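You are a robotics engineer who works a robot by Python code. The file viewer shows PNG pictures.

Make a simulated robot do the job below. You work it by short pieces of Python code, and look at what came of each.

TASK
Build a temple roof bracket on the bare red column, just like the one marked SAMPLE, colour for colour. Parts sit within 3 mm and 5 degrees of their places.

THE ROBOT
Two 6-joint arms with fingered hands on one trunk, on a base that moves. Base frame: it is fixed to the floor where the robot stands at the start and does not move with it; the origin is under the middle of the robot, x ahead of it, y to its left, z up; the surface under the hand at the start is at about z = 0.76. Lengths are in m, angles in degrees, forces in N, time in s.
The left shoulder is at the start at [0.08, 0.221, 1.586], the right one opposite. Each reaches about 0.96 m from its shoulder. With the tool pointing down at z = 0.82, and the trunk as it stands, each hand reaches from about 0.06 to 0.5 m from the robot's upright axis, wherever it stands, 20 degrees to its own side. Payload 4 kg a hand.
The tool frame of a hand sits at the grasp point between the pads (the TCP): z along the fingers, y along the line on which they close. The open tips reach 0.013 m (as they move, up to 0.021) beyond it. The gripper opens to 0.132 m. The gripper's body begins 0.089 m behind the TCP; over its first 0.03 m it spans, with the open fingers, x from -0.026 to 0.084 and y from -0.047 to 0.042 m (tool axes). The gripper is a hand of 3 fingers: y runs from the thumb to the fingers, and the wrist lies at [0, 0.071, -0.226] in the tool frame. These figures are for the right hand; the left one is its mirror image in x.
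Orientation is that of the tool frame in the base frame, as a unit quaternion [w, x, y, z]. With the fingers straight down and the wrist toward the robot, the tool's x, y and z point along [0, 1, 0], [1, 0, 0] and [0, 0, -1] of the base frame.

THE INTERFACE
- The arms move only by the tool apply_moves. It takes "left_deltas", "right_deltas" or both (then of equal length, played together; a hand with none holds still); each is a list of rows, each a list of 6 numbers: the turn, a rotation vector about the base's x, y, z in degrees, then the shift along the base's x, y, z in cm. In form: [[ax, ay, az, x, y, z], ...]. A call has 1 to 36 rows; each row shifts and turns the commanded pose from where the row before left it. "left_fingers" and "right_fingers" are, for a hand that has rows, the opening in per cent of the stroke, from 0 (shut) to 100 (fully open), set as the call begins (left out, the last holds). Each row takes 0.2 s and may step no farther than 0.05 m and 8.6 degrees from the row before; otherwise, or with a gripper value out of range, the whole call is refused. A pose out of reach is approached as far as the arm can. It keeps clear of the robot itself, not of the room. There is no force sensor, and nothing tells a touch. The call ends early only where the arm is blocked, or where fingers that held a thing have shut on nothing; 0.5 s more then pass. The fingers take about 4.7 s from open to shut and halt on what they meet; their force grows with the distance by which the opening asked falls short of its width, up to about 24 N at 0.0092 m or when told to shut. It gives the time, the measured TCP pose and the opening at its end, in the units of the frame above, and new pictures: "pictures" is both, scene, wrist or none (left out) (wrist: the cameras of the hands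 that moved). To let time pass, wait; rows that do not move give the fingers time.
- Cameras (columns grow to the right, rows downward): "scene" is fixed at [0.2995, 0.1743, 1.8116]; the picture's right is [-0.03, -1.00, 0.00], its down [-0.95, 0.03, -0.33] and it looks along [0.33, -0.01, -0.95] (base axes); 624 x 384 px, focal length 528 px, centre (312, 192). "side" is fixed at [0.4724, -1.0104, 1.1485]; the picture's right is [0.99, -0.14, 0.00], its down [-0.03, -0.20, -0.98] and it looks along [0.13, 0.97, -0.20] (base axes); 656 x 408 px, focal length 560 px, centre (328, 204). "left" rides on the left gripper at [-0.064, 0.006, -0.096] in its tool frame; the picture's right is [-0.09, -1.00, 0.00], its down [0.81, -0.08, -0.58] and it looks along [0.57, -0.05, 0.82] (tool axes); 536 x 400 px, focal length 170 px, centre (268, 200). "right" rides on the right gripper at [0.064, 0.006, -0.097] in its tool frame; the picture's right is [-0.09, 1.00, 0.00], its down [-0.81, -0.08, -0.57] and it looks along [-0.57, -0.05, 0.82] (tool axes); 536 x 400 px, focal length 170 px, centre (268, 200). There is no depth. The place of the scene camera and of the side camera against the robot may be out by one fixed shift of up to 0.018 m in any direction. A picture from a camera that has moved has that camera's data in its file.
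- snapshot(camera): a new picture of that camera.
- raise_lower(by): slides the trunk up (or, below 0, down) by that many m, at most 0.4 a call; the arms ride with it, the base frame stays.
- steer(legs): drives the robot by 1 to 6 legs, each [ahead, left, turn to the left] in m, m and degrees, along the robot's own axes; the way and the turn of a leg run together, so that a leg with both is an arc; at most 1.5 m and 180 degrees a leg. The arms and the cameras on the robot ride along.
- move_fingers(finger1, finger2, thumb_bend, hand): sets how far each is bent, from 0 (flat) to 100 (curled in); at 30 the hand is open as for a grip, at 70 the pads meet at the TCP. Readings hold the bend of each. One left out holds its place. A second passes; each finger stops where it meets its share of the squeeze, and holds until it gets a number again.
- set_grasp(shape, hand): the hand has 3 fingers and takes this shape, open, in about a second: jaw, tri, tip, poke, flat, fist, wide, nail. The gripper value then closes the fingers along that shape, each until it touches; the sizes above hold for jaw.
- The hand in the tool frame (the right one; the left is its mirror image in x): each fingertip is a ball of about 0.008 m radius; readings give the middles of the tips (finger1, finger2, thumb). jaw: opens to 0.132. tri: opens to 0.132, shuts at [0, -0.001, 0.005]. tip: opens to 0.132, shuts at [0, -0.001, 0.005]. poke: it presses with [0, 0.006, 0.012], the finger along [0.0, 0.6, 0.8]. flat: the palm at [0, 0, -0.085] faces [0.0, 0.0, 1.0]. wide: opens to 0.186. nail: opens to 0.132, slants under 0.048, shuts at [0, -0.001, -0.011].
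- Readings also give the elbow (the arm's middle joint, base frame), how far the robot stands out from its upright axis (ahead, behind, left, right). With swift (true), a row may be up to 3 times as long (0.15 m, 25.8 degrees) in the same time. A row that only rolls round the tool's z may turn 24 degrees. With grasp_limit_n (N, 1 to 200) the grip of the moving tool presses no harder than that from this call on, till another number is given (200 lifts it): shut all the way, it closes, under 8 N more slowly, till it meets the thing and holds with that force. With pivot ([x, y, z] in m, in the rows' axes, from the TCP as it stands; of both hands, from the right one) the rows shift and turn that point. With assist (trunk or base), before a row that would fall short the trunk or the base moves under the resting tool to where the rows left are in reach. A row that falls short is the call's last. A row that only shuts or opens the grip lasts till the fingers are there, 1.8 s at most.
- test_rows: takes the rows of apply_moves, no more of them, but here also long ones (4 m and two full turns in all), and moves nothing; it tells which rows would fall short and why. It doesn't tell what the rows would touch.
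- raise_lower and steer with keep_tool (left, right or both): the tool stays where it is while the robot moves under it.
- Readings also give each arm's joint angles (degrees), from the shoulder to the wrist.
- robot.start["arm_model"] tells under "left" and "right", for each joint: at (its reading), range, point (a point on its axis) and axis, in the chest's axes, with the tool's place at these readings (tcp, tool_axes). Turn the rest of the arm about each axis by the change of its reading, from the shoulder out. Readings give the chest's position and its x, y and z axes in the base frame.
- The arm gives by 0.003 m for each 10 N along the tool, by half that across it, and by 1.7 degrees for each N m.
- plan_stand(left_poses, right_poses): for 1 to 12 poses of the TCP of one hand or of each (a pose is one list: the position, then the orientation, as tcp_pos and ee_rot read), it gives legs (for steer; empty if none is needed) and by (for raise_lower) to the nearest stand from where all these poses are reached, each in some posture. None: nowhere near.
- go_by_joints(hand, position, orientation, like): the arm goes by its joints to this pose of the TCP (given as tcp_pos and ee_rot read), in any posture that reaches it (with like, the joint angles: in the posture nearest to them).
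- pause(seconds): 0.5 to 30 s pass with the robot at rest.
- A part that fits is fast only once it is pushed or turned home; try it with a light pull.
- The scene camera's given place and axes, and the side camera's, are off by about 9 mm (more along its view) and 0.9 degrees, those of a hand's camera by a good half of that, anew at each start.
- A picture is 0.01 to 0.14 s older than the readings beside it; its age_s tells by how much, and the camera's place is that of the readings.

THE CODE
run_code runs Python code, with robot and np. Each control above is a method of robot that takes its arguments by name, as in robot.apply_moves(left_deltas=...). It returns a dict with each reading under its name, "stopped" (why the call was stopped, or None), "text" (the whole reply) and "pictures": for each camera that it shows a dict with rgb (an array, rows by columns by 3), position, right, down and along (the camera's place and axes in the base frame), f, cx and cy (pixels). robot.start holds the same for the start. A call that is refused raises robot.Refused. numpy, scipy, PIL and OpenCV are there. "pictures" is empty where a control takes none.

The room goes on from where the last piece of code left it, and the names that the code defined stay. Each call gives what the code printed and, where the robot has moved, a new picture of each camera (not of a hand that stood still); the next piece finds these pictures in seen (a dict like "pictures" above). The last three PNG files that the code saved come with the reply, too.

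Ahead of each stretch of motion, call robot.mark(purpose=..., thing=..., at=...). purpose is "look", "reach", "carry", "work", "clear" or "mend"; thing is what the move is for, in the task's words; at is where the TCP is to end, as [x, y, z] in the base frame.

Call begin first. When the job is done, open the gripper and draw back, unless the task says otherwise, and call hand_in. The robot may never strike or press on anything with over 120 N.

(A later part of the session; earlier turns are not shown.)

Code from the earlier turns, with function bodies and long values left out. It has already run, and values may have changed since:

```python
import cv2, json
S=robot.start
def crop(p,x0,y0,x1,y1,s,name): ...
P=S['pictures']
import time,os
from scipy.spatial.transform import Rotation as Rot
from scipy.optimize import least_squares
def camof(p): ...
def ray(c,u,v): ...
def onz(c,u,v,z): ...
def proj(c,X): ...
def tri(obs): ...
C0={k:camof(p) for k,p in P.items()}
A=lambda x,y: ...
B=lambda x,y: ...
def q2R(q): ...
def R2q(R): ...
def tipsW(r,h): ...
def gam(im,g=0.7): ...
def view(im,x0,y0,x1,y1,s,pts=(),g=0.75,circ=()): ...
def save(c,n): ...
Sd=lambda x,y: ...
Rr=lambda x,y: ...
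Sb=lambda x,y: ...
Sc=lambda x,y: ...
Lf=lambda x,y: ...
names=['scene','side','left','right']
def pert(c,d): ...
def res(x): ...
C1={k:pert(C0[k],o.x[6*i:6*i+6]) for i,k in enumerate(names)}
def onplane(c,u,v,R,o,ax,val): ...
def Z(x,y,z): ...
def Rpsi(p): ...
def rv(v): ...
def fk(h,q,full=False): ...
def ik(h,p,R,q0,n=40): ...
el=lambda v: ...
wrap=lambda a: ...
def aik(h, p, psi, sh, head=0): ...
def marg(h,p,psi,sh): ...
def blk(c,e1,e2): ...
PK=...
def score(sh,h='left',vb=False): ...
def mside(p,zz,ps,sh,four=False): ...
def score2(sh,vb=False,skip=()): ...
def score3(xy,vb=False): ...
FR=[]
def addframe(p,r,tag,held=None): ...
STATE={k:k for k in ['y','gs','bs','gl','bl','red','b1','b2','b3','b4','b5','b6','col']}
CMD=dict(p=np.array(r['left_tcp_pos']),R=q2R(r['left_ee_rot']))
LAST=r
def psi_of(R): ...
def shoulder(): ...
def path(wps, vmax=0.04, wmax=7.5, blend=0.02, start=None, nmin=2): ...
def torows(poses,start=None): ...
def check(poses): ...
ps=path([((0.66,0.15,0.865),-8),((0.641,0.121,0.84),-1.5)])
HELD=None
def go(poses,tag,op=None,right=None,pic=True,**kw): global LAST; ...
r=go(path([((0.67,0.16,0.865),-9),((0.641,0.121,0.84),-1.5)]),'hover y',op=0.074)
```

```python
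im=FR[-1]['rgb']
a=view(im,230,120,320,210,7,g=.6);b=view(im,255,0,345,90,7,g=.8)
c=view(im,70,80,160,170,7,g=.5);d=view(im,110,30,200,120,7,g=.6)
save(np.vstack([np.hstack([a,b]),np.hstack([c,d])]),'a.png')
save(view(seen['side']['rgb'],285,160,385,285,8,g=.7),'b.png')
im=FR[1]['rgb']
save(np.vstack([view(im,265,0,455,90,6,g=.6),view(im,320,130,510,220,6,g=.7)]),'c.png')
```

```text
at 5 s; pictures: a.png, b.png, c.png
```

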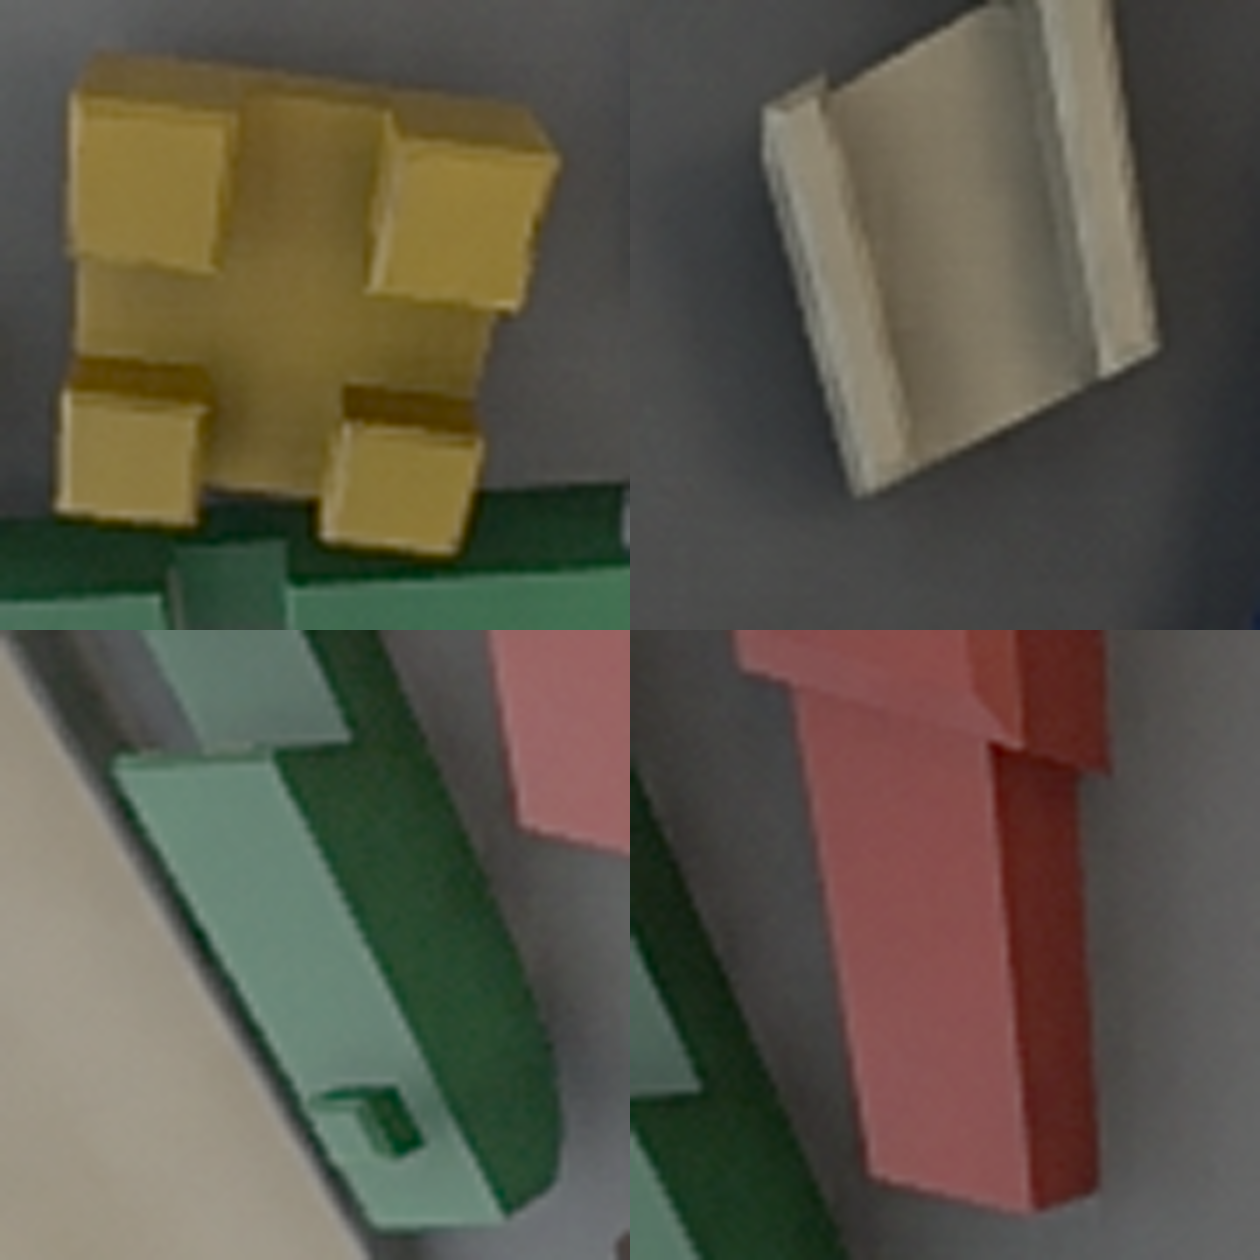

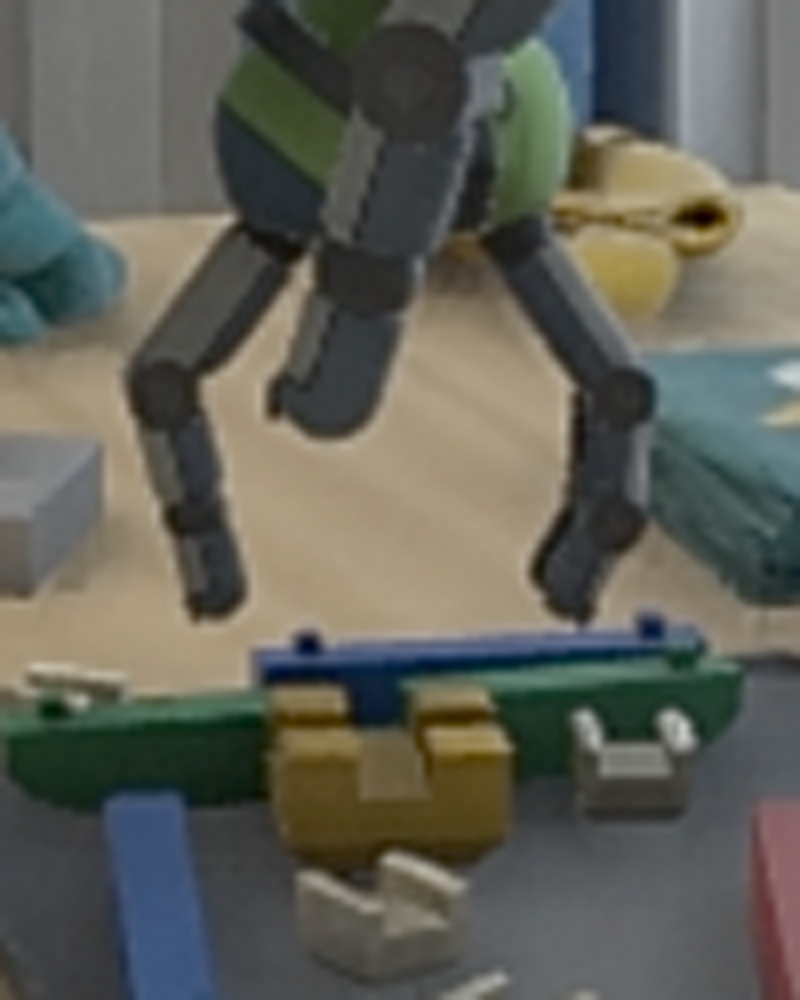

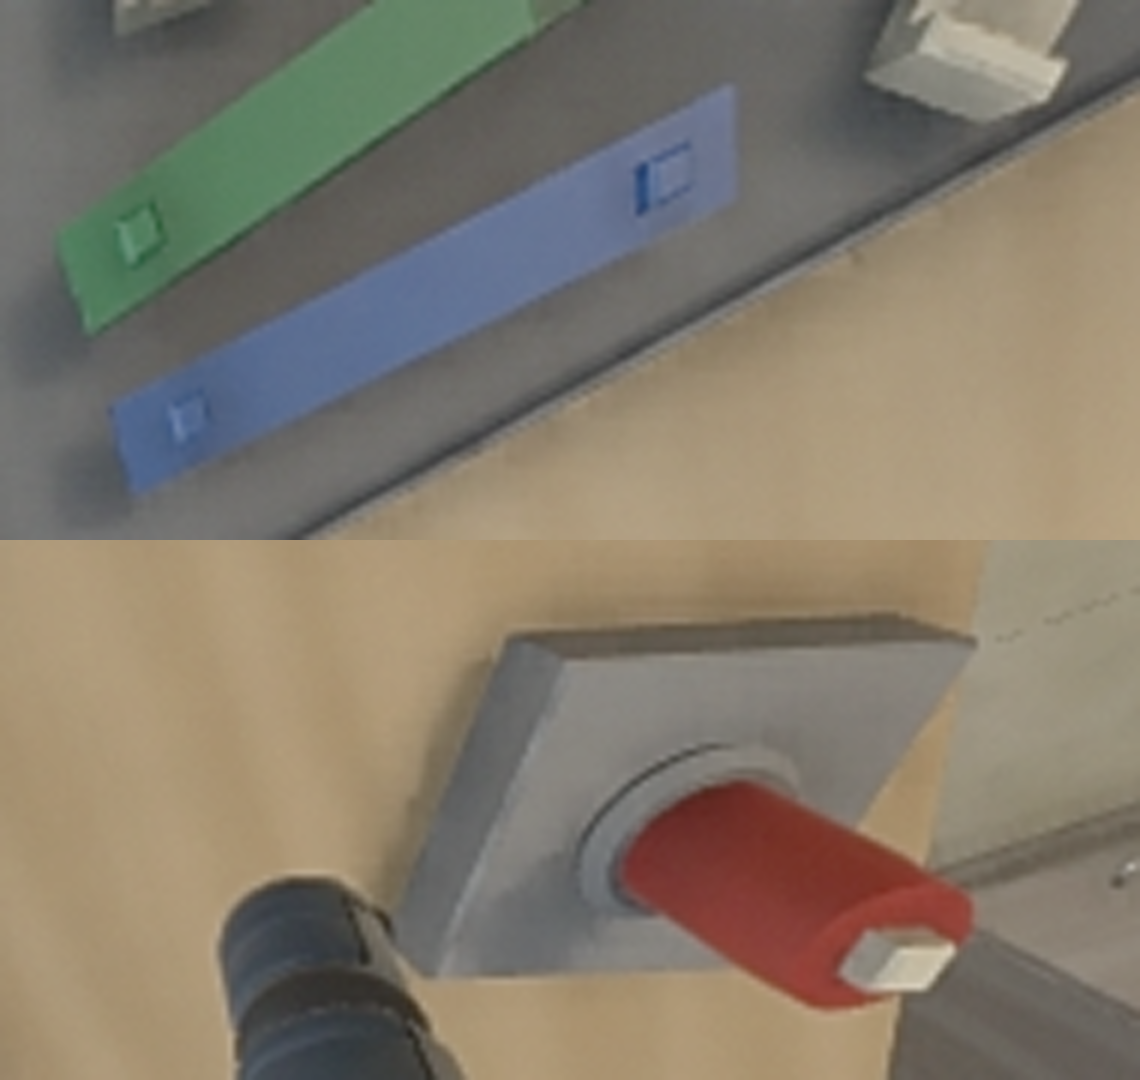

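```python
src=r'''
from scipy.spatial import ConvexHull
from scipy.ndimage import map_coordinates, gaussian_filter1d
D0=dict(aw=.018,ah=.024,Ls=.130,Ll=.210,nw=.020,nd=.012,ps=.05,pl=.09,pw=.008,ph=.006,
 yw=.058,yh=.036,yf=.024,yg=.020,yb=.042,yt=.012,bw=.030,bL=.030,bh=.024,bf=.016,bg=.020,bb=.024,bt=.006,
 lt=.108,lp=.073,le=.003,rL=.118,rm=.075,rw=.022,rh=.025,re=.020,ch=.0015,qw=.116,qh=.025,cr=.022,cz=.0945,tw=.014,th=.010,ae=.011,a1=.008,h1=.004,a2=.024,zt=.762)
def box(x0,x1,y0,y1,z0,z1): return [(x,y,z) for z in (z0,z1) for x in (x0,x1) for y in (y0,y1)]
def rect(x0,x1,y0,y1,z): return [(x,y,z) for x in (x0,x1) for y in (y0,y1)]
def cbox(x0,x1,y0,y1,z0,z1,c):
    x0,x1=sorted((x0,x1));y0,y1=sorted((y0,y1))
    return box(x0,x1,y0,y1,z0,z1-c)+rect(x0+c,x1-c,y0+c,y1-c,z1)
def prism(prof,w): return [(x,y,z) for x,z in prof for y in (-w/2,w/2)]
def pieces(k,d):
    g=type('o',(),d);o=[]
    if k in('gs','bs','gl','bl'):
        n=g.nw/2
        o.append(box(-n,n,-g.aw/2,g.aw/2,*((0,g.ah-g.nd) if k[0]=='g' else (g.nd,g.ah))))
        for s in(1,-1):
            if k=='bl': o.append(prism([(s*n,0),(s*g.lt,0),(s*g.lt,g.le),(s*g.lp,g.ah),(s*n,g.ah)],g.aw))
            else:
                L=(g.Ll if k=='gl' else g.Ls)/2;p=g.pl if k=='gl' else g.ps
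                o.append(prism([(s*n,0),(s*(L-g.a2),0),(s*(L-g.a1),g.h1),(s*L,g.ah-g.ae),(s*L,g.ah),(s*n,g.ah)],g.aw))
                o.append(cbox(s*p-g.pw/2,s*p+g.pw/2,-g.pw/2,g.pw/2,g.ah,g.ah+g.ph,g.ch))
    elif k=='y':
        w=g.yw/2;b=g.yb/2
        o.append(box(-w,w,-w,w,g.yt,g.yf)+rect(-b,b,-b,b,0))
        for s in(1,-1):
            for t in(1,-1): o.append(cbox(s*g.yg/2,s*w,t*g.yg/2,t*w,g.yf,g.yh,g.ch))
    elif k=='b':
        w=g.bw/2;l=g.bL/2;b=g.bb/2
        o.append(box(-l,l,-w,w,g.bt,g.bf)+rect(-b,b,-b,b,0))
        for s in(1,-1): o.append(cbox(-l,l,s*g.bg/2,s*w,g.bf,g.bh,g.ch))
    elif k=='red':
        o.append(cbox(-g.rm,g.rm,-g.rw/2,g.rw/2,0,g.rh,.003))
        for s in(1,-1): o.append(box(s*g.rm,s*g.rL,-g.aw/2,g.aw/2,0,g.re))
    elif k=='col':
        w=g.qw/2;o.append(box(-w,w,-w,w,0,g.qh))
        a=np.arange(32)*np.pi/16
        o.append([(g.cr*np.cos(t),g.cr*np.sin(t),z) for z in(g.qh,g.cz) for t in a])
        o.append(cbox(-g.tw/2,g.tw/2,-g.tw/2,g.tw/2,g.cz,g.cz+g.th,g.ch))
    return [np.array(p,float) for p in o]
DK=list(D0)
def kind(n):
    n=n.split('@')[0];return 'b' if n[0]=='b' and n[1].isdigit() else n
def build():
    global MOD
    MOD={}
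    for k in ['gs','bs','gl','bl','y','b','red','col']:
        ps=pieces(k,DIM);V=np.vstack(ps);E=[];PLN=[];off=0
        for p in ps:
            h=ConvexHull(p);eq=np.unique(np.round(h.equations,7),axis=0);PLN.append(eq)
            on=np.abs(p@eq[:,:3].T+eq[:,3])<1e-6;cm=on.astype(int)@on.T
            E+=[(off+i,off+j) for i in range(len(p)) for j in range(i) if cm[i,j]>=2];off+=len(p)
        dV=np.stack([(np.vstack(pieces(k,{**DIM,a:DIM[a]+1e-5}))-V)/1e-5 for a in DK],-1)
        MOD[k]=dict(V=V,E=np.array(E),PL=PLN,dV=dV,d0=np.array([DIM[a] for a in DK]),rad=np.linalg.norm(V,axis=1).max())
def poseR(p): return rv([p[3],p[4],0])@rv([0,0,p[5]])
def fcam(f):
    c=dict(f['cam']);d=MNT[f.get('name','left')]+f.setdefault('jit',np.zeros(6))
    c['t']=c['t']+c['R']@d[:3];c['R']=c['R']@rv(d[3:]);return c
def cast(f,c,uv):
    d=np.c_[(uv[:,0]-c['cx'])/c['f'],(uv[:,1]-c['cy'])/c['f'],np.ones(len(uv))]@c['R'].T
    best=np.full(len(uv),9.);pid=np.full(len(uv),-1);nrm=np.zeros((len(uv),3))
    for i,n in enumerate(f['state'].values()):
        p=POSE[n];R=poseR(p);o=R.T@(c['t']-p[:3]);dd=d@R;m=MOD[kind(n)]
        sel=np.where(np.linalg.norm(np.cross(dd,o),axis=1)<m['rad']*np.linalg.norm(dd,axis=1))[0]
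        if not len(sel): continue
        for eq in m['PL']:
            den=dd[sel]@eq[:,:3].T;den[np.abs(den)<1e-12]=1e-12;t=-(eq[:,:3]@o+eq[:,3])/den
            tn=np.where(den<0,t,-9);j=tn.argmax(1);tn=tn.max(1);tf=np.where(den>0,t,9).min(1)
            h=(tn<tf)&(tn>0)&(tn<best[sel]);s=sel[h];best[s]=tn[h];pid[s]=i;nrm[s]=eq[j[h],:3]@R.T
    return best,pid,nrm
def handmask(f):
    if 'mask' in f: return f['mask']
    im=f['rgb'];m=np.zeros(im.shape[:2],np.uint8)
    if f.get('name','left')=='left':
        c=fcam(f);m[335:]=1
        for t in f['tips']:
            s=np.sign(t[1]);a=abs(t[1])
            mid=np.array([t[0],s*np.interp(a,[.008,.046,.074],[.042,.058,.059]),np.interp(a,[.008,.046,.074],[-.037,-.045,-.045])])
            dis=np.array([t[0],s*(a+np.interp(a,[.008,.046,.074],[.014,.006,-.004])),t[2]-.018])
            ch=[np.array([t[0],s*.034,-.085]),mid,dis,t];rr=[.013,.012,.0095,.0085]
            for i in range(3):
                for u in np.linspace(0,1,12):
                    X=f['tcp']+f['R']@(ch[i]*(1-u)+ch[i+1]*u);r_=rr[i]*(1-u)+rr[i+1]*u
                    q=proj(c,X+r_*SPH);cv2.fillConvexPoly(m,cv2.convexHull(np.round(q-.5).astype(np.int32)),1)
        m=cv2.dilate(m,np.ones((7,7),np.uint8))
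    return m
SPH=np.random.RandomState(0).randn(120,3);SPH/=np.linalg.norm(SPH,axis=1)[:,None]
def measure(f,rng=3.,only=None):
    c=fcam(f);im=f['rgb'].astype(float);H,W=im.shape[:2];hm=handmask(f);out={}
    for i,n in enumerate(f['state'].values()):
        if (only and n not in only) or ('use' in f and n not in f['use']): continue
        p=POSE[n];m=MOD[kind(n)];Vw=m['V']@poseR(p).T+p[:3];dep=(Vw-c['t'])@c['R'][:,2]
        if dep.max()<.03: continue
        I=[];J=[];Tt=[]
        for a,b in m['E']:
            dm=max(.05,(dep[a]+dep[b])/2);L=np.linalg.norm(Vw[a]-Vw[b])*c['f']/dm
            k=int(L/2.5)
            if k<1: continue
            t=(np.arange(k)+.5)/k
            if k>2: t=t[(t*L>1.8)&((1-t)*L>1.8)]
            I+=[a]*len(t);J+=[b]*len(t);Tt+=list(t)
        if not I: continue
        I=np.array(I);J=np.array(J);Tt=np.array(Tt)[:,None];X=Vw[I]*(1-Tt)+Vw[J]*Tt;z=(X-c['t'])@c['R'][:,2]
        uv=proj(c,X);tg=proj(c,X+(Vw[J]-Vw[I])*1e-3)-uv;nn=np.c_[-tg[:,1],tg[:,0]];nn/=np.linalg.norm(nn,axis=1)[:,None]+1e-15
        ok=(z>.03)&(uv[:,0]>4)&(uv[:,0]<W-4)&(uv[:,1]>4)&(uv[:,1]<H-4)&(np.linalg.norm(tg,axis=1)>2e-3)
        if kind(n)=='col':
            Xl=m['V'][I]*(1-Tt)+m['V'][J]*Tt;ok&=~((np.hypot(Xl[:,0],Xl[:,1])<.03)&(Xl[:,2]<.036))
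        ok[ok]&=hm[uv[ok,1].astype(int),uv[ok,0].astype(int)]==0
        I,J,Tt,uv,nn,z=[a[ok] for a in(I,J,Tt,uv,nn,z)]
        if not len(I): continue
        offs=np.array([-2.6,-1.3,-.05,.05,1.3,2.6])
        dp,pid,nr=cast(f,c,(uv[:,None]+offs[None,:,None]*nn[:,None]).reshape(-1,2));dp=dp.reshape(-1,6);pid=pid.reshape(-1,6);nr=nr.reshape(-1,6,3)
        vis=(np.abs(dp[:,2:4].min(1)-z)<.0008)&((pid[:,2]==i)|(pid[:,3]==i))
        up=(pid[:,0]==pid[:,2])&(pid[:,1]==pid[:,2])&(pid[:,4]==pid[:,3])&(pid[:,5]==pid[:,3])
        df=lambda a,b:np.linalg.norm(nr[:,a]-nr[:,b],axis=1)
        un=(df(0,2)<.45)&(df(1,2)<.45)&(df(4,3)<.45)&(df(5,3)<.45)
        sil=pid[:,2]!=pid[:,3]
        ok=vis&up&(sil|(un&(df(2,3)>.7)))
        I,J,Tt,uv,nn,un=[a[ok] for a in(I,J,Tt,uv,nn,un)]
        if not len(I): continue
        s=np.arange(-rng-2.5,rng+2.51,.25);tg=np.c_[nn[:,1],-nn[:,0]]
        pr=0
        for w in(-1,0,1):
            q=uv[:,None]+s[None,:,None]*nn[:,None]+w*.8*tg[:,None]-.5
            pr=pr+np.stack([map_coordinates(im[...,k],[q[...,1],q[...,0]],order=1,mode='nearest') for k in range(3)],-1)/3
        lum=pr.mean(-1,keepdims=True);pr=np.concatenate([lum,1.3*(pr-lum)],-1)
        g=np.linalg.norm(gaussian_filter1d(pr,2,axis=1,order=1),axis=-1)*4
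        pk=np.zeros_like(g,bool);pk[:,1:-1]=(g[:,1:-1]>=g[:,:-2])&(g[:,1:-1]>g[:,2:])
        sc_=g*pk*(np.abs(s)<=rng)*np.exp(-.5*(s/rng)**2);j=sc_.argmax(1).clip(1,len(s)-2);a=np.arange(len(j))
        g0,g1,g2=g[a,j-1],g[a,j],g[a,j+1];e=s[j]+.25*.5*(g0-g2)/(g0-2*g1+g2-1e-9)
        ok=(sc_.max(1)>0)&(g1>3.5)
        w=np.minimum(1,g1/12)*np.where(un,1,.6)
        if ok.sum()>=3: out[n]=dict(I=I[ok],J=J[ok],T=Tt[ok],n=nn[ok],m=(uv+e[:,None]*nn)[ok],w=w[ok])
    if only and 'obs' in f: f['obs'].update(out)
    else: f['obs']=out
JS=np.array([.0003]*3+[.001]*3)
def solve(frames,poses=None,dims=True,mount=True,jit=True,it=4,rob=.5,sig=.6):
    idx={};N=0
    def add(k,n):
        nonlocal N;idx[k]=np.arange(N,N+n);N+=n
    if dims: add('d',len(DK))
    if mount:
        for nm in {f.get('name','left') for f in frames}: add(('m',nm),6)
    if jit:
        for i,f in enumerate(frames):
            if f.get('name','left')=='left': add(('j',i),6)
    if poses is None: poses=sorted({n for f in frames for n in f['obs']})
    for n in poses: add(('p',n),6)
    for _ in range(it):
        Hs=np.zeros((N,N));b=np.zeros(N);dv=np.array([DIM[a] for a in DK]);st={}
        for i,f in enumerate(frames):
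            c=fcam(f)
            for n,o in f['obs'].items():
                m=MOD[kind(n)];p=POSE[n];R=poseR(p);V=m['V']+m['dV']@(dv-m['d0'])
                Y=(V[o['I']]*(1-o['T'])+V[o['J']]*o['T'])@R.T;q=(Y+p[:3]-c['t'])@c['R']
                uv=c['f']*q[:,:2]/q[:,2:]+[c['cx'],c['cy']];r=((uv-o['m'])*o['n']).sum(1);o['r']=r
                gq=np.c_[o['n'],-(o['n']*q[:,:2]).sum(1)/q[:,2]]*c['f']/q[:,2:];gw=gq@c['R'].T
                Jc=np.c_[-gq,np.cross(gq,q)];cols=[];Js=[]
                if dims:
                    dV=m['dV'][o['I']]*(1-o['T'][...,None])+m['dV'][o['J']]*o['T'][...,None]
                    cols.append(idx['d']);Js.append(np.einsum('ni,nik->nk',gw@R,dV))
                for k in(('m',f.get('name','left')),('j',i)):
                    if k in idx: cols.append(idx[k]);Js.append(Jc)
                if ('p',n) in idx: cols.append(idx[('p',n)]);Js.append(np.c_[gw,np.cross(Y,gw)])
                if not cols: continue
                cols=np.concatenate(cols);Jm=np.hstack(Js);w=o['w']**2/(1+(r/rob)**2)/sig**2
                Hs[np.ix_(cols,cols)]+=Jm.T@(Jm*w[:,None]);b[cols]-=Jm.T@(w*r)
        def pri(ix,r,s): Hs[ix,ix]+=1/s**2;b[ix]-=r/s**2
        for k,ix in idx.items():
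            if k=='d': pri(ix,dv-np.array([D0[a] for a in DK]),np.array([DS.get(a,.001) for a in DK]))
            elif k[0]=='m': pri(ix,MNT[k[1]]-MP.get(k[1],0),np.array([.003]*3+[.008]*3) if k[1] in('left','right') else np.array([.015]*6))
            elif k[0]=='j': pri(ix,frames[k[1]]['jit'],JS)
            else:
                n=k[1];p=POSE[n];pri(ix,np.zeros(6),np.array([.01]*3+[.2]*3))
                if n in PRI: pri(ix,p-PRI[n][0],PRI[n][1])
                else:
                    pri(ix[3:5],p[3:5],1e-4)
                    if '@' not in n and n!='col':
                        r=p[2]-DIM['zt'];w=1e10;Hs[ix[2],ix[2]]+=w;b[ix[2]]-=w*r
                        if dims: j=idx['d'][DK.index('zt')];Hs[j,j]+=w;b[j]+=w*r;Hs[j,ix[2]]-=w;Hs[ix[2],j]-=w
        if ('m','left') in idx and MZ is not None:
            ix=idx[('m','left')][:3];a=np.array([0,-.5754,.8179]);Hs[np.ix_(ix,ix)]+=np.outer(a,a)/2e-4**2;b[ix]-=a*(a@MNT['left'][:3]-MZ)/2e-4**2
        x=np.linalg.solve(Hs,b)
        for k,ix in idx.items():
            if k=='d':
                for a,v in zip(DK,x[ix]): DIM[a]+=v
            elif k[0]=='m': MNT[k[1]]+=x[ix]
            elif k[0]=='j': frames[k[1]]['jit']+=x[ix]
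            else: POSE[k[1]]+=x[ix]
    if dims: build()
    sd_=np.sqrt(np.diag(np.linalg.inv(Hs)));return {k:sd_[ix] for k,ix in idx.items()}
def overlay(f,x0=0,y0=0,x1=536,y1=400,s=2.4,g=.65,pts=True):
    c=fcam(f);o=view(f['rgb'],x0,y0,x1,y1,s,g=g)
    for n in f['state'].values():
        p=POSE[n];m=MOD[kind(n)];Vw=m['V']@poseR(p).T+p[:3]
        X=np.vstack([np.linspace(Vw[a],Vw[b],max(2,int(np.linalg.norm(Vw[a]-Vw[b])*c['f']*s/3/max(.06,(Vw[a]-c['t'])@c['R'][:,2])))) for a,b in m['E']])
        z=(X-c['t'])@c['R'][:,2];uv=proj(c,X);ok=(z>.02)&(uv[:,0]>x0)&(uv[:,0]<x1-1)&(uv[:,1]>y0)&(uv[:,1]<y1-1);uv=uv[ok];z=z[ok]
        if not len(z): continue
        uv=uv[cast(f,c,uv)[0]>z-.0006];q=((uv-[x0,y0])*s).astype(int);o[q[:,1],q[:,0]]=(255,255,255)
    if pts:
        for n,ob in f.get('obs',{}).items():
            for u,v in ob['m']: cv2.circle(o,(int((u-x0)*s),int((v-y0)*s)),1,(255,0,255),-1)
    if f.get('name','left')=='left':
        for t in f['tips']:
            q=proj(c,f['tcp']+f['R']@t+.008*SPH);cv2.polylines(o,[cv2.convexHull(((q-[x0,y0])*s).astype(np.int32))],True,(255,255,0),1)
    return o
def rep(n,sd_=None):
    p=POSE[n];print(n.ljust(8),np.round(p[:3]*1e3,2),np.round(np.degrees(p[3:]),2),'' if sd_ is None or ('p',n) not in sd_ else ('sd',np.round(sd_[('p',n)]*[1e3,1e3,1e3,57,57,57],2)))
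def stats(frames):
    for f in frames:
        r=np.concatenate([o['r'] for o in f['obs'].values()]) if f['obs'] else np.zeros(1)
        print(f['tag'],len(r),'med',round(np.median(np.abs(r)),2),'jit',np.round(f['jit']*[1e3,1e3,1e3,57,57,57],2))
'''
open('vis.py','w').write(src);exec(src)
DIM=dict(D0);DS=dict(zt=.01,ch=.0002);MP={};PRI={};MZ=None;build()
def mfrom(k): return np.r_[C0[k]['R'].T@(C1[k]['t']-C0[k]['t']),Rot.from_matrix(C0[k]['R'].T@C1[k]['R']).as_rotvec()]
MNT={k:mfrom(k) for k in names}
POSE={k:np.array([*p,.762,0,0,np.radians(ps-90)]) for k,(p,ps) in PK.items()}
POSE['col']=np.array([.526,.476,.7575,0,0,np.radians(-16.8)])
FX=[dict(name='scene',cam=C0['scene'],rgb=P['scene']['rgb'],tag='scene0',state=dict(STATE),use=['col','y','gs','bs','gl','b1','b2','b3','b4','b6']),
    dict(name='side',cam=C0['side'],rgb=P['side']['rgb'],tag='side0',state=dict(STATE)),
    dict(name='right',cam=C0['right'],rgb=P['right']['rgb'],tag='right0',state=dict(STATE))]
save(overlay(FR[2],20,0,440,360,3),'a.png')
```

```text
at 5 s; pictures: a.png
```

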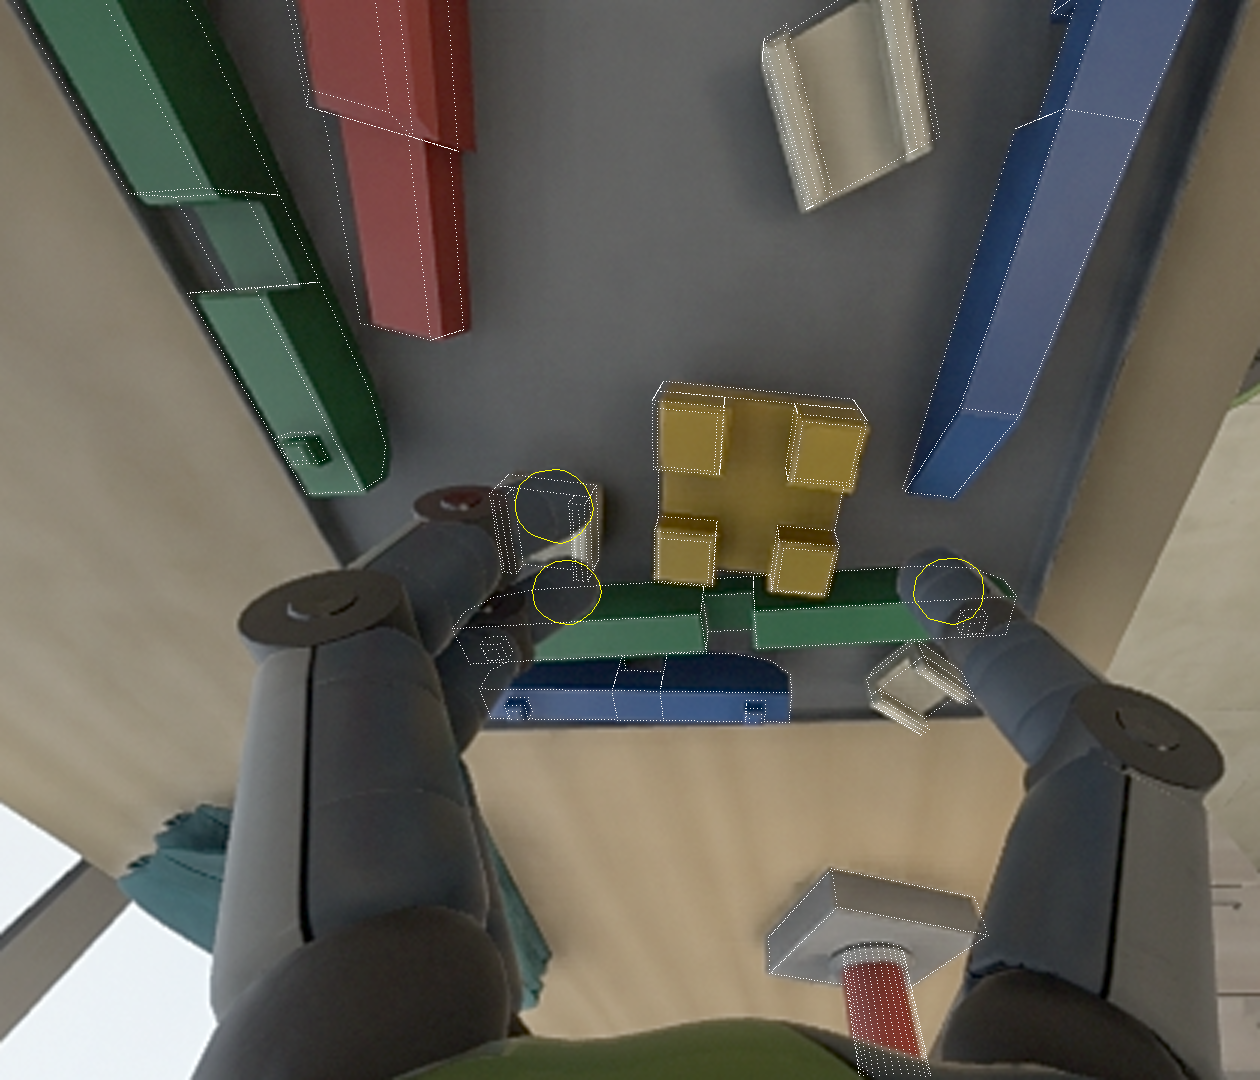

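```python
def upd_nom():
    global TC,RC
    TC=np.mean([f['R'].T@(f['cam']['t']-f.setdefault('tcp_raw',f['tcp'])) for f in FR]+[[-.064,.006,-.096]]*5,0)
    RC=Rot.from_matrix([f.setdefault('R_raw',f['R']).T@f['cam']['R'] for f in FR]).mean().as_matrix()
    for f in FR: f['R']=f['cam']['R']@RC.T;f['tcp']=f['cam']['t']-f['R']@TC
upd_nom()
m_=np.zeros((400,536),np.uint8);m_[155:,355:440]=1;FX[2]['mask']=m_
t0=time.time()
for rg,dm in [(5,False),(4,False),(3,False),(2,True),(2,True),(1.5,True)]:
    for f in FR+FX: measure(f,rg if f in FR[2:] else min(rg,2.5)) if False else measure(f,rg if f['tag']=='hover y' else min(rg,2.5))
    sd_=solve(FR+FX,dims=dm,rob=rg/3)
print(time.time()-t0);stats(FR+FX)
for n in POSE: rep(n,sd_)
print({k:round(v*1e3,2) for k,v in DIM.items()})
print(MNT['left'],sd_[('m','left')],RC@MNT['left'][:3])
save(overlay(FR[2],20,0,440,360,3),'a.png');save(overlay(FX[0],270,110,500,280,5,pts=False),'b.png');save(overlay(FX[1],235,180,475,335,5,pts=False),'c.png')
```

```text
1.5223538875579834
start 98 med 0.25 jit [ 0.02  0.02 -0.14  0.01 -0.02 -0.  ]
stand 298 med 0.1 jit [-0.12 -0.02  0.11 -0.03 -0.03 -0.02]
hover y 982 med 0.12 jit [0.1  0.01 0.03 0.02 0.04 0.02]
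scene0 272 med 0.12 jit [0. 0. 0. 0. 0. 0.]
side0 371 med 0.15 jit [0. 0. 0. 0. 0. 0.]
right0 422 med 0.23 jit [0. 0. 0. 0. 0. 0.]
y        [639.27 122.05 757.89] [  0.     0.   -93.26] ('sd', array([1.14, 1.1 , 1.68, 0.01, 0.01, 0.27]))
gs       [779.3   65.18 757.89] [ -0.    -0.   -83.51] ('sd', array([1.11, 1.12, 1.68, 0.01, 0.01, 0.12]))
bs       [681.67 220.7  757.89] [ 0.   -0.    2.39] ('sd', array([1.2 , 1.11, 1.68, 0.01, 0.01, 0.14]))
gl       [644.5  177.4  757.89] [-0.    0.    8.05] ('sd', array([1.2 , 1.1 , 1.68, 0.01, 0.01, 0.13]))
bl       [568.51  18.2  757.89] [ 0.   -0.   87.24] ('sd', array([1.15, 1.11, 1.68, 0.01, 0.01, 0.11]))
red      [719.07 -33.95 757.89] [-0.   -0.   80.29] ('sd', array([1.11, 1.2 , 1.68, 0.01, 0.01, 0.13]))
b1       [716.01 142.33 757.89] [-0.   -0.   84.22] ('sd', array([1.41, 1.22, 1.68, 0.01, 0.01, 3.88]))
b2       [559.96 211.42 757.89] [  0.    -0.   -32.46] ('sd', array([1.23, 1.12, 1.68, 0.01, 0.01, 0.71]))
b3       [624.47  28.13 757.89] [ -0.     0.   115.68] ('sd', array([1.12, 1.09, 1.68, 0.01, 0.01, 0.5 ]))
b4       [796.98 -31.32 757.89] [ -0.    -0.   -18.39] ('sd', array([1.18, 1.22, 1.68, 0.01, 0.01, 1.53]))
b5       [641.23 -65.21 757.89] [ 0.    0.   40.02] ('sd', array([1.25, 1.31, 1.68, 0.01, 0.01, 2.75]))
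b6       [ 600.05 -146.23  757.89] [ -0.    -0.   -27.04] ('sd', array([1.18, 1.34, 1.68, 0.01, 0.01, 1.5 ]))
col      [527.46 476.27 752.85] [  0.     0.   -17.12] ('sd', array([1.32, 1.23, 1.71, 0.01, 0.01, 0.15]))
{'aw': np.float64(18.52), 'ah': np.float64(25.57), 'Ls': np.float64(130.17), 'Ll': np.float64(209.86), 'nw': np.float64(19.37), 'nd': np.float64(13.23), 'ps': np.float64(50.04), 'pl': np.float64(90.0), 'pw': np.float64(7.99), 'ph': np.float64(6.65), 'yw': np.float64(57.82), 'yh': np.float64(35.99), 'yf': np.float64(22.71), 'yg': np.float64(19.18), 'yb': np.float64(42.06), 'yt': np.float64(11.34), 'bw': np.float64(29.98), 'bL': np.float64(30.3), 'bh': np.float64(24.15), 'bf': np.float64(14.13), 'bg': np.float64(19.1), 'bb': np.float64(23.57), 'bt': np.float64(6.43), 'lt': np.float64(108.55), 'lp': np.float64(74.02), 'le': np.float64(4.52), 'rL': np.float64(117.45), 'rm': np.float64(74.78), 'rw': np.float64(26.21), 'rh': np.float64(22.81), 're': np.float64(18.73), 'ch': np.float64(1.43), 'qw': np.float64(116.33), 'qh': np.float64(25.96), 'cr': np.float64(21.53), 'cz': np.float64(95.48), 'tw': np.float64(14.28), 'th': np.float64(10.43), 'ae': np.float64(11.17), 'a1': np.float64(8.09), 'h1': np.float64(4.3), 'a2': np.float64(24.06), 'zt': np.float64(757.89)}
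[ 0.0004  0.0006  0.0004  0.0043 -0.0077 -0.0076] [0.0011 0.0013 0.0015 0.0014 0.0016 0.0011] [ 0.0007 -0.0005 -0.    ]
at 5 s; pictures: a.png, b.png, c.png
```

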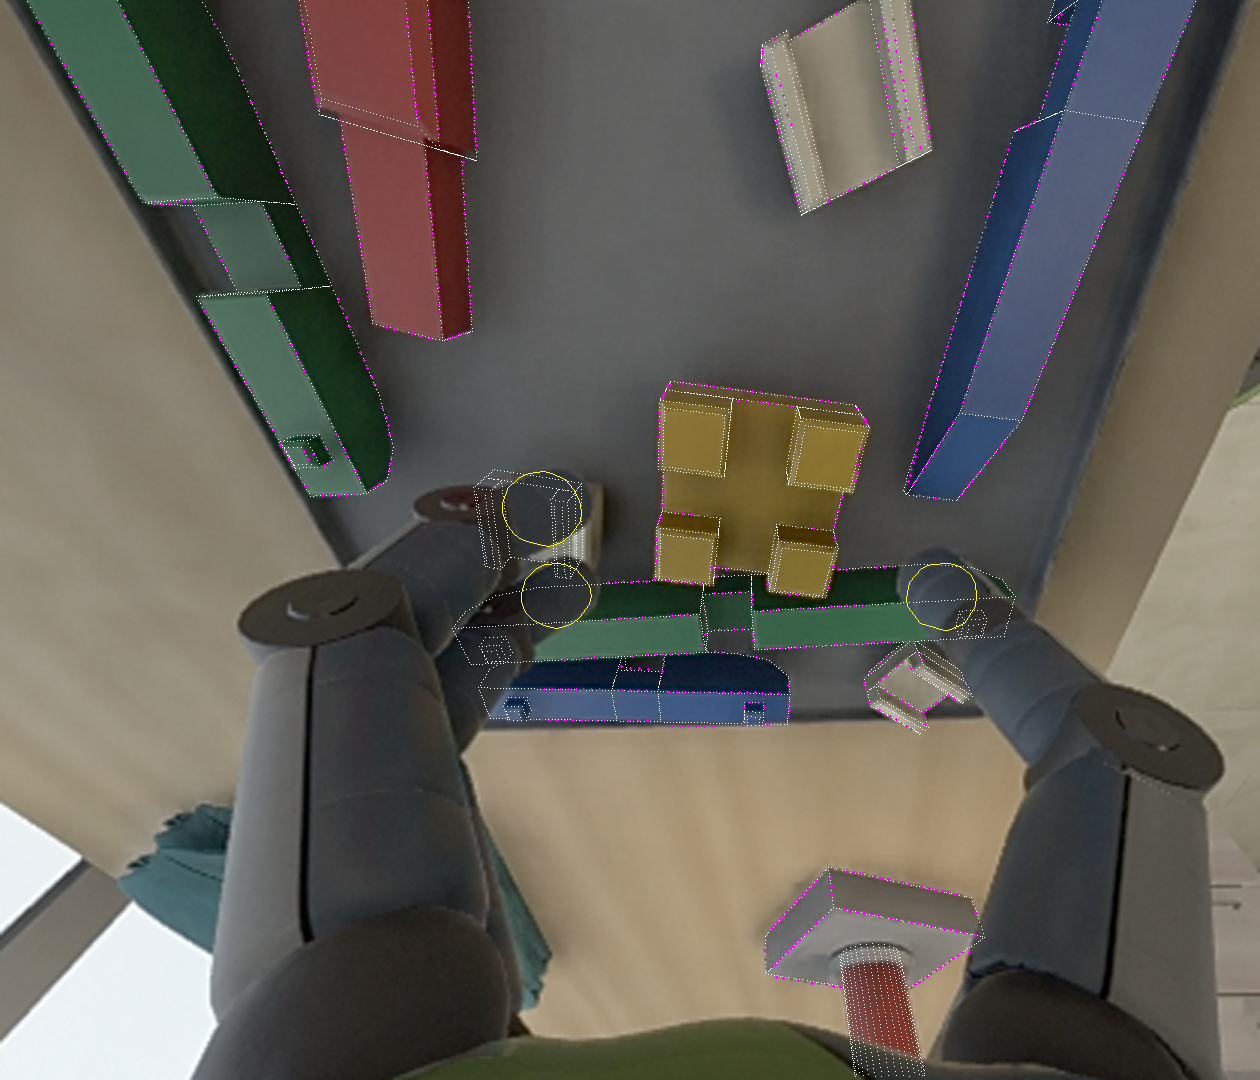

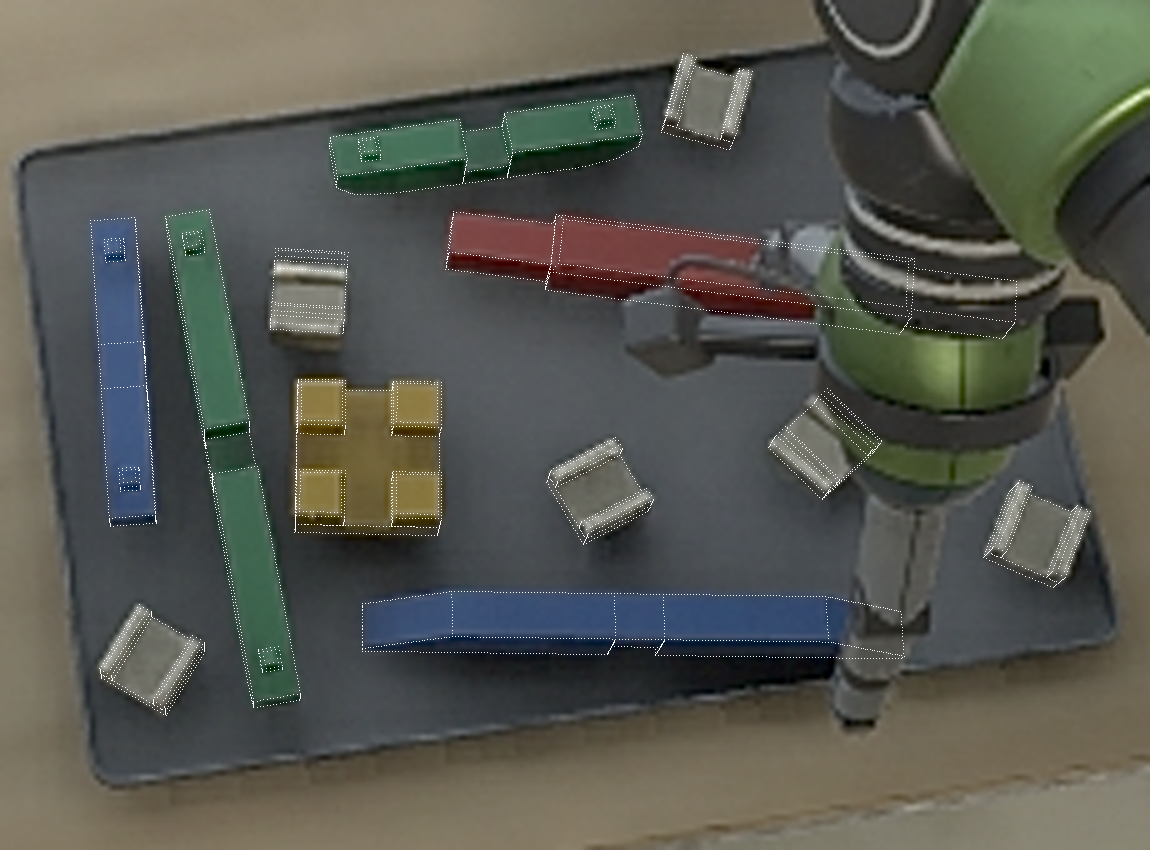

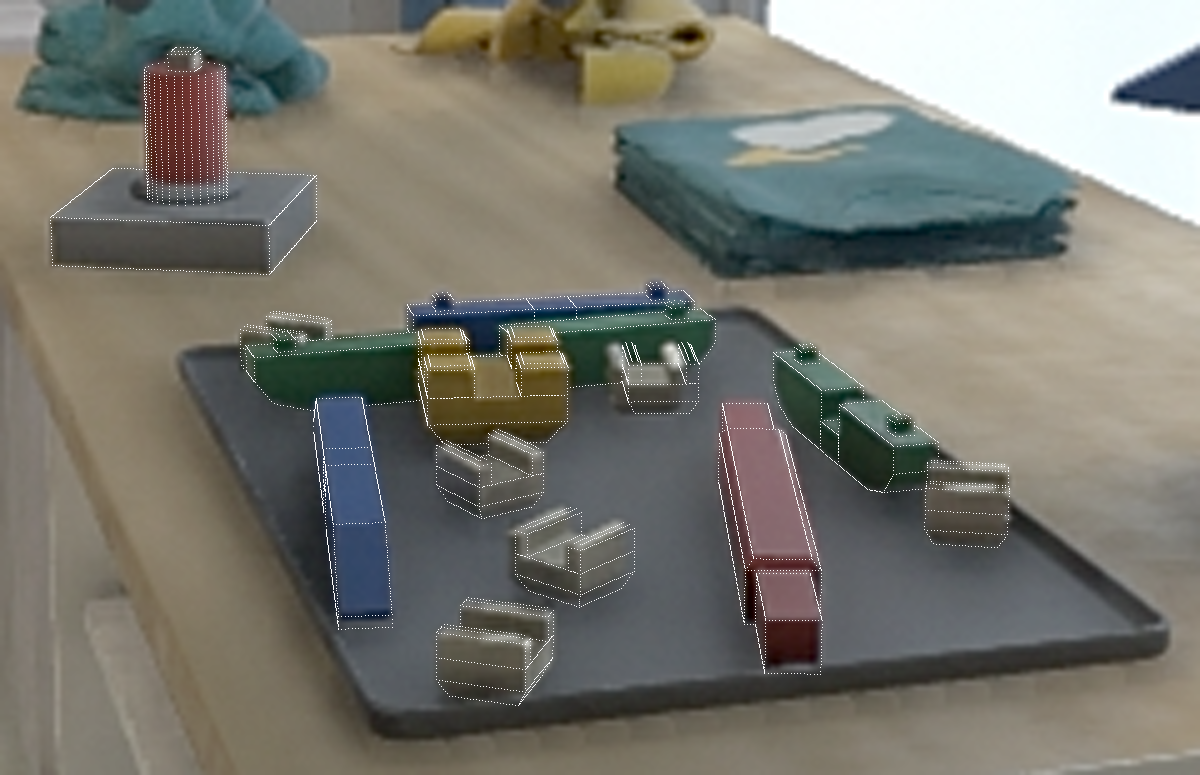

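```python
src=src.replace("w=np.minimum(1,g1/12)*np.where(un,1,.6)","w=np.minimum(1,g1/12)*np.where(un,1,.6)*np.where((np.maximum(m['V'][I,2],m['V'][J,2])<1e-4)&('@h' not in n),.15,1)")
exec(src)
POSE['b1'][:2]=[.7105,.1425];POSE['b5'][:2]=[.639,-.064];POSE['b5'][5]=np.radians(47)
for rg in (2,2,1.5,1.5):
    for f in FR+FX: measure(f,rg if f['tag']=='hover y' else 1.3)
    sd_=solve(FR+FX,rob=.5)
def pd(): print({k:float(round(v*1e3,1)) for k,v in DIM.items()})
for n in POSE: rep(n)
pd();print(MNT['left'],RC@MNT['left'][:3])
save(np.vstack([np.hstack([overlay(FR[0],135,140,195,210,9,pts=False),overlay(FR[0],340,165,400,235,9,pts=False)]),np.hstack([overlay(FR[2],175,145,235,215,9,pts=False),overlay(FR[2],305,160,365,230,9,pts=False)])]),'a.png')
```

```text
y        [638.91 121.85 757.41] [  0.     0.   -93.23] 
gs       [779.11  64.98 757.41] [  0.    -0.   -83.45] 
bs       [681.21 220.51 757.41] [ 0.   -0.    2.41] 
gl       [644.01 177.21 757.41] [-0.   -0.    8.08] 
bl       [568.11  17.88 757.41] [ 0.   -0.   87.25] 
red      [718.3  -34.41 757.41] [-0.   -0.   80.32] 
b1       [708.75 142.86 757.41] [ 0.    0.   82.59] 
b2       [559.65 211.38 757.41] [  0.    -0.   -33.12] 
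b3       [624.02  27.78 757.41] [ -0.     0.   115.68] 
b4       [796.8  -31.7  757.41] [ -0.   -0.  -18.6] 
b5       [638.37 -62.62 757.41] [ 0.    0.   46.08] 
b6       [ 599.69 -146.94  757.41] [ -0.    -0.   -27.27] 
col      [526.91 476.   753.61] [  0.     0.   -17.15] 
{'aw': 18.5, 'ah': 25.7, 'Ls': 130.3, 'Ll': 209.7, 'nw': 19.3, 'nd': 13.3, 'ps': 50.1, 'pl': 90.0, 'pw': 8.0, 'ph': 6.7, 'yw': 57.9, 'yh': 36.1, 'yf': 22.8, 'yg': 19.2, 'yb': 42.0, 'yt': 11.4, 'bw': 30.2, 'bL': 30.4, 'bh': 24.0, 'bf': 14.4, 'bg': 19.0, 'bb': 23.9, 'bt': 5.9, 'lt': 108.6, 'lp': 74.1, 'le': 4.7, 'rL': 117.5, 'rm': 75.1, 'rw': 26.2, 'rh': 24.0, 're': 19.9, 'ch': 1.4, 'qw': 116.4, 'qh': 25.0, 'cr': 21.6, 'cz': 94.9, 'tw': 14.3, 'th': 10.2, 'ae': 11.2, 'a1': 8.2, 'h1': 4.5, 'a2': 24.1, 'zt': 757.4}
[ 0.0007  0.0004  0.0005  0.0047 -0.0072 -0.0079] [ 0.0005 -0.0007  0.0002]
at 5 s; pictures: a.png
```

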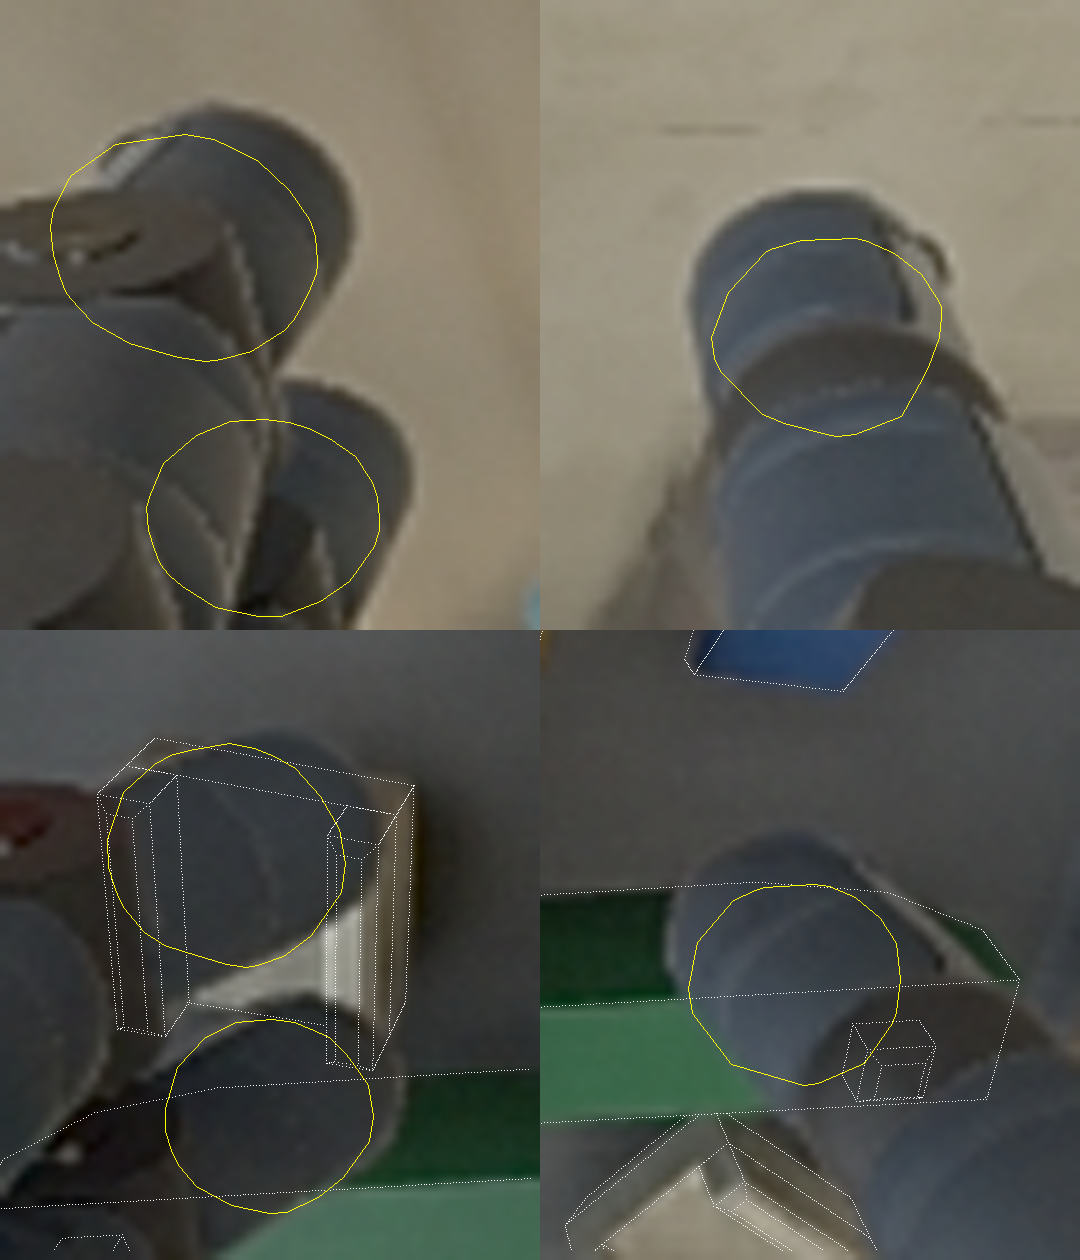

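```python
TP=[(0,0,(135,140),(0,0),[(215,104),(280,120),(335,165),(355,220),(345,265)]),(0,1,(135,140),(0,0),[(300,380),(360,398),(400,435),(413,480),(403,520)]),
(0,2,(340,165),(540,0),[(830,188),(770,198),(715,235),(692,285),(692,330)]),
(2,0,(175,145),(0,630),[(280,730),(345,760),(378,830),(365,890)]),(2,1,(175,145),(0,630),[(300,995),(370,1025),(402,1085),(385,1140)]),(2,2,(305,160),(540,630),[(790,832),(720,850),(675,895),(665,945)])]
def rs_(x):
    r=[]
    for fi,k,o0,o1,ps in TP:
        f=FR[fi];c=fcam(f);c['t']=c['t']+f['R']@x[:3];X=f['tcp']+f['R']@f['tips'][k]
        for p in ps:
            d=ray(c,o0[0]+(p[0]-o1[0])/9,o0[1]+(p[1]-o1[1])/9);r.append(np.linalg.norm(np.cross(d,X-c['t']))-x[3+(k==2)])
    return np.r_[r,(x[3:]-[.008,.0085])*1]*1e3
o=least_squares(rs_,[0,0,0,.008,.008]);print(o.x*1e3,np.round(o.fun,1),'total',o.x[:3]+RC@MNT['left'][:3],TC)
MZ=(o.x[:3]+RC@MNT['left'][:3])[2]
sd_=solve(FR+FX,it=8)
for rg in (1.5,1.5):
    for f in FR+FX: measure(f,rg if f['tag']=='hover y' else 1.3)
    sd_=solve(FR+FX,rob=.5)
for n in POSE: rep(n)
print(MNT['left'],RC@MNT['left'][:3]);print(FR[2]['tcp'],psi_of(FR[2]['R']),FR[2]['R'][:,2])
```

```text
[ 0.3949  0.8768 -4.3578  8.0841  9.2826] [ 0.2  0.1  0.1 -0.1 -0.4  0.5  0.3  0.2 -0.1 -0.3  0.1 -0.2 -0.3 -0.4 -0.3 -0.7 -0.   0.3  0.5 -0.7 -0.4  0.3  0.4  0.2  0.5  0.7  0.4  0.1  0.8] total [ 0.0009  0.0002 -0.0042] [-0.0639  0.0061 -0.0958]
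y        [639.04 121.61 761.58] [  0.     0.   -93.25] 
gs       [779.13  64.71 761.59] [  0.    -0.   -83.46] 
bs       [681.2  220.14 761.59] [ 0.   -0.    2.39] 
gl       [644.04 176.9  761.59] [-0.   -0.    8.03] 
bl       [568.23  17.63 761.59] [ 0.   -0.   87.24] 
red      [718.36 -34.82 761.58] [-0.  -0.  80.3] 
b1       [709.06 142.72 761.58] [ 0.    0.   81.55] 
b2       [559.83 211.61 761.58] [  0.    -0.   -33.38] 
b3       [624.07  27.44 761.58] [ -0.     0.   115.64] 
b4       [796.93 -31.95 761.58] [ -0.    -0.   -18.95] 
b5       [638.45 -62.72 761.59] [-0.    0.   46.08] 
b6       [ 599.83 -147.22  761.59] [ -0.    -0.   -26.87] 
col      [526.97 475.62 758.02] [  0.     0.   -17.17] 
[ 0.0005  0.0026 -0.0032  0.0048 -0.0069 -0.0075] [ 0.0002 -0.0005 -0.0042]
[0.641  0.1189 0.8402] -1.8007857203757953 [-0.0025  0.002  -1.    ]
at 5 s; pictures: none, as the robot has not moved
```

```python
def sync():
    upd_nom();CMD['p']=FR[-1]['tcp'].copy();CMD['R']=FR[-1]['R'].copy()
def act():
    upd_nom();f=FR[-1];print('actual',np.round(f['tcp']*1e3,1),'psi',round(psi_of(f['R']),2),'-cmd',np.round((f['tcp']-f['cmd']['p'])*1e3,1),np.round(np.degrees(Rot.from_matrix(f['R']@f['cmd']['R'].T).as_rotvec()),2))
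sync()
r=go(path([((0.639,0.1217,0.815),-3.25),((0.6388,0.1217,0.783),-3.25)],vmax=0.018,blend=0.005),'at y',op=0.066);act()
save(overlay(FR[-1],130,90,410,300,4.5,pts=False),'a.png')
```

```text
at y t 6.6 stopped None cmd [0.6388 0.1217 0.783 ] err mm [-3.5  0.3  1.9] rot [ 0.07 -0.41  0.33] op 0.0655 [[-0.0116, 0.0412, 0.0053], [0.0121, 0.0416, 0.0046], [0.0002, -0.0423, 0.0042]] [27.6, 15.4, 0.0, 40.9, -3.2, -95.6, -4.0] chest [0.1388, -0.0585, 1.5865]
frame 3 cam in cmd frame [-63.4   3.2 -98.2] in read frame [-63.4   7.  -96.4]
actual [636.1 122.5 785.5] psi -2.91 -cmd [-2.7  0.8  2.5] [ 0.15 -0.35  0.34]
at 7 s; pictures: scene, left, side, a.png
```

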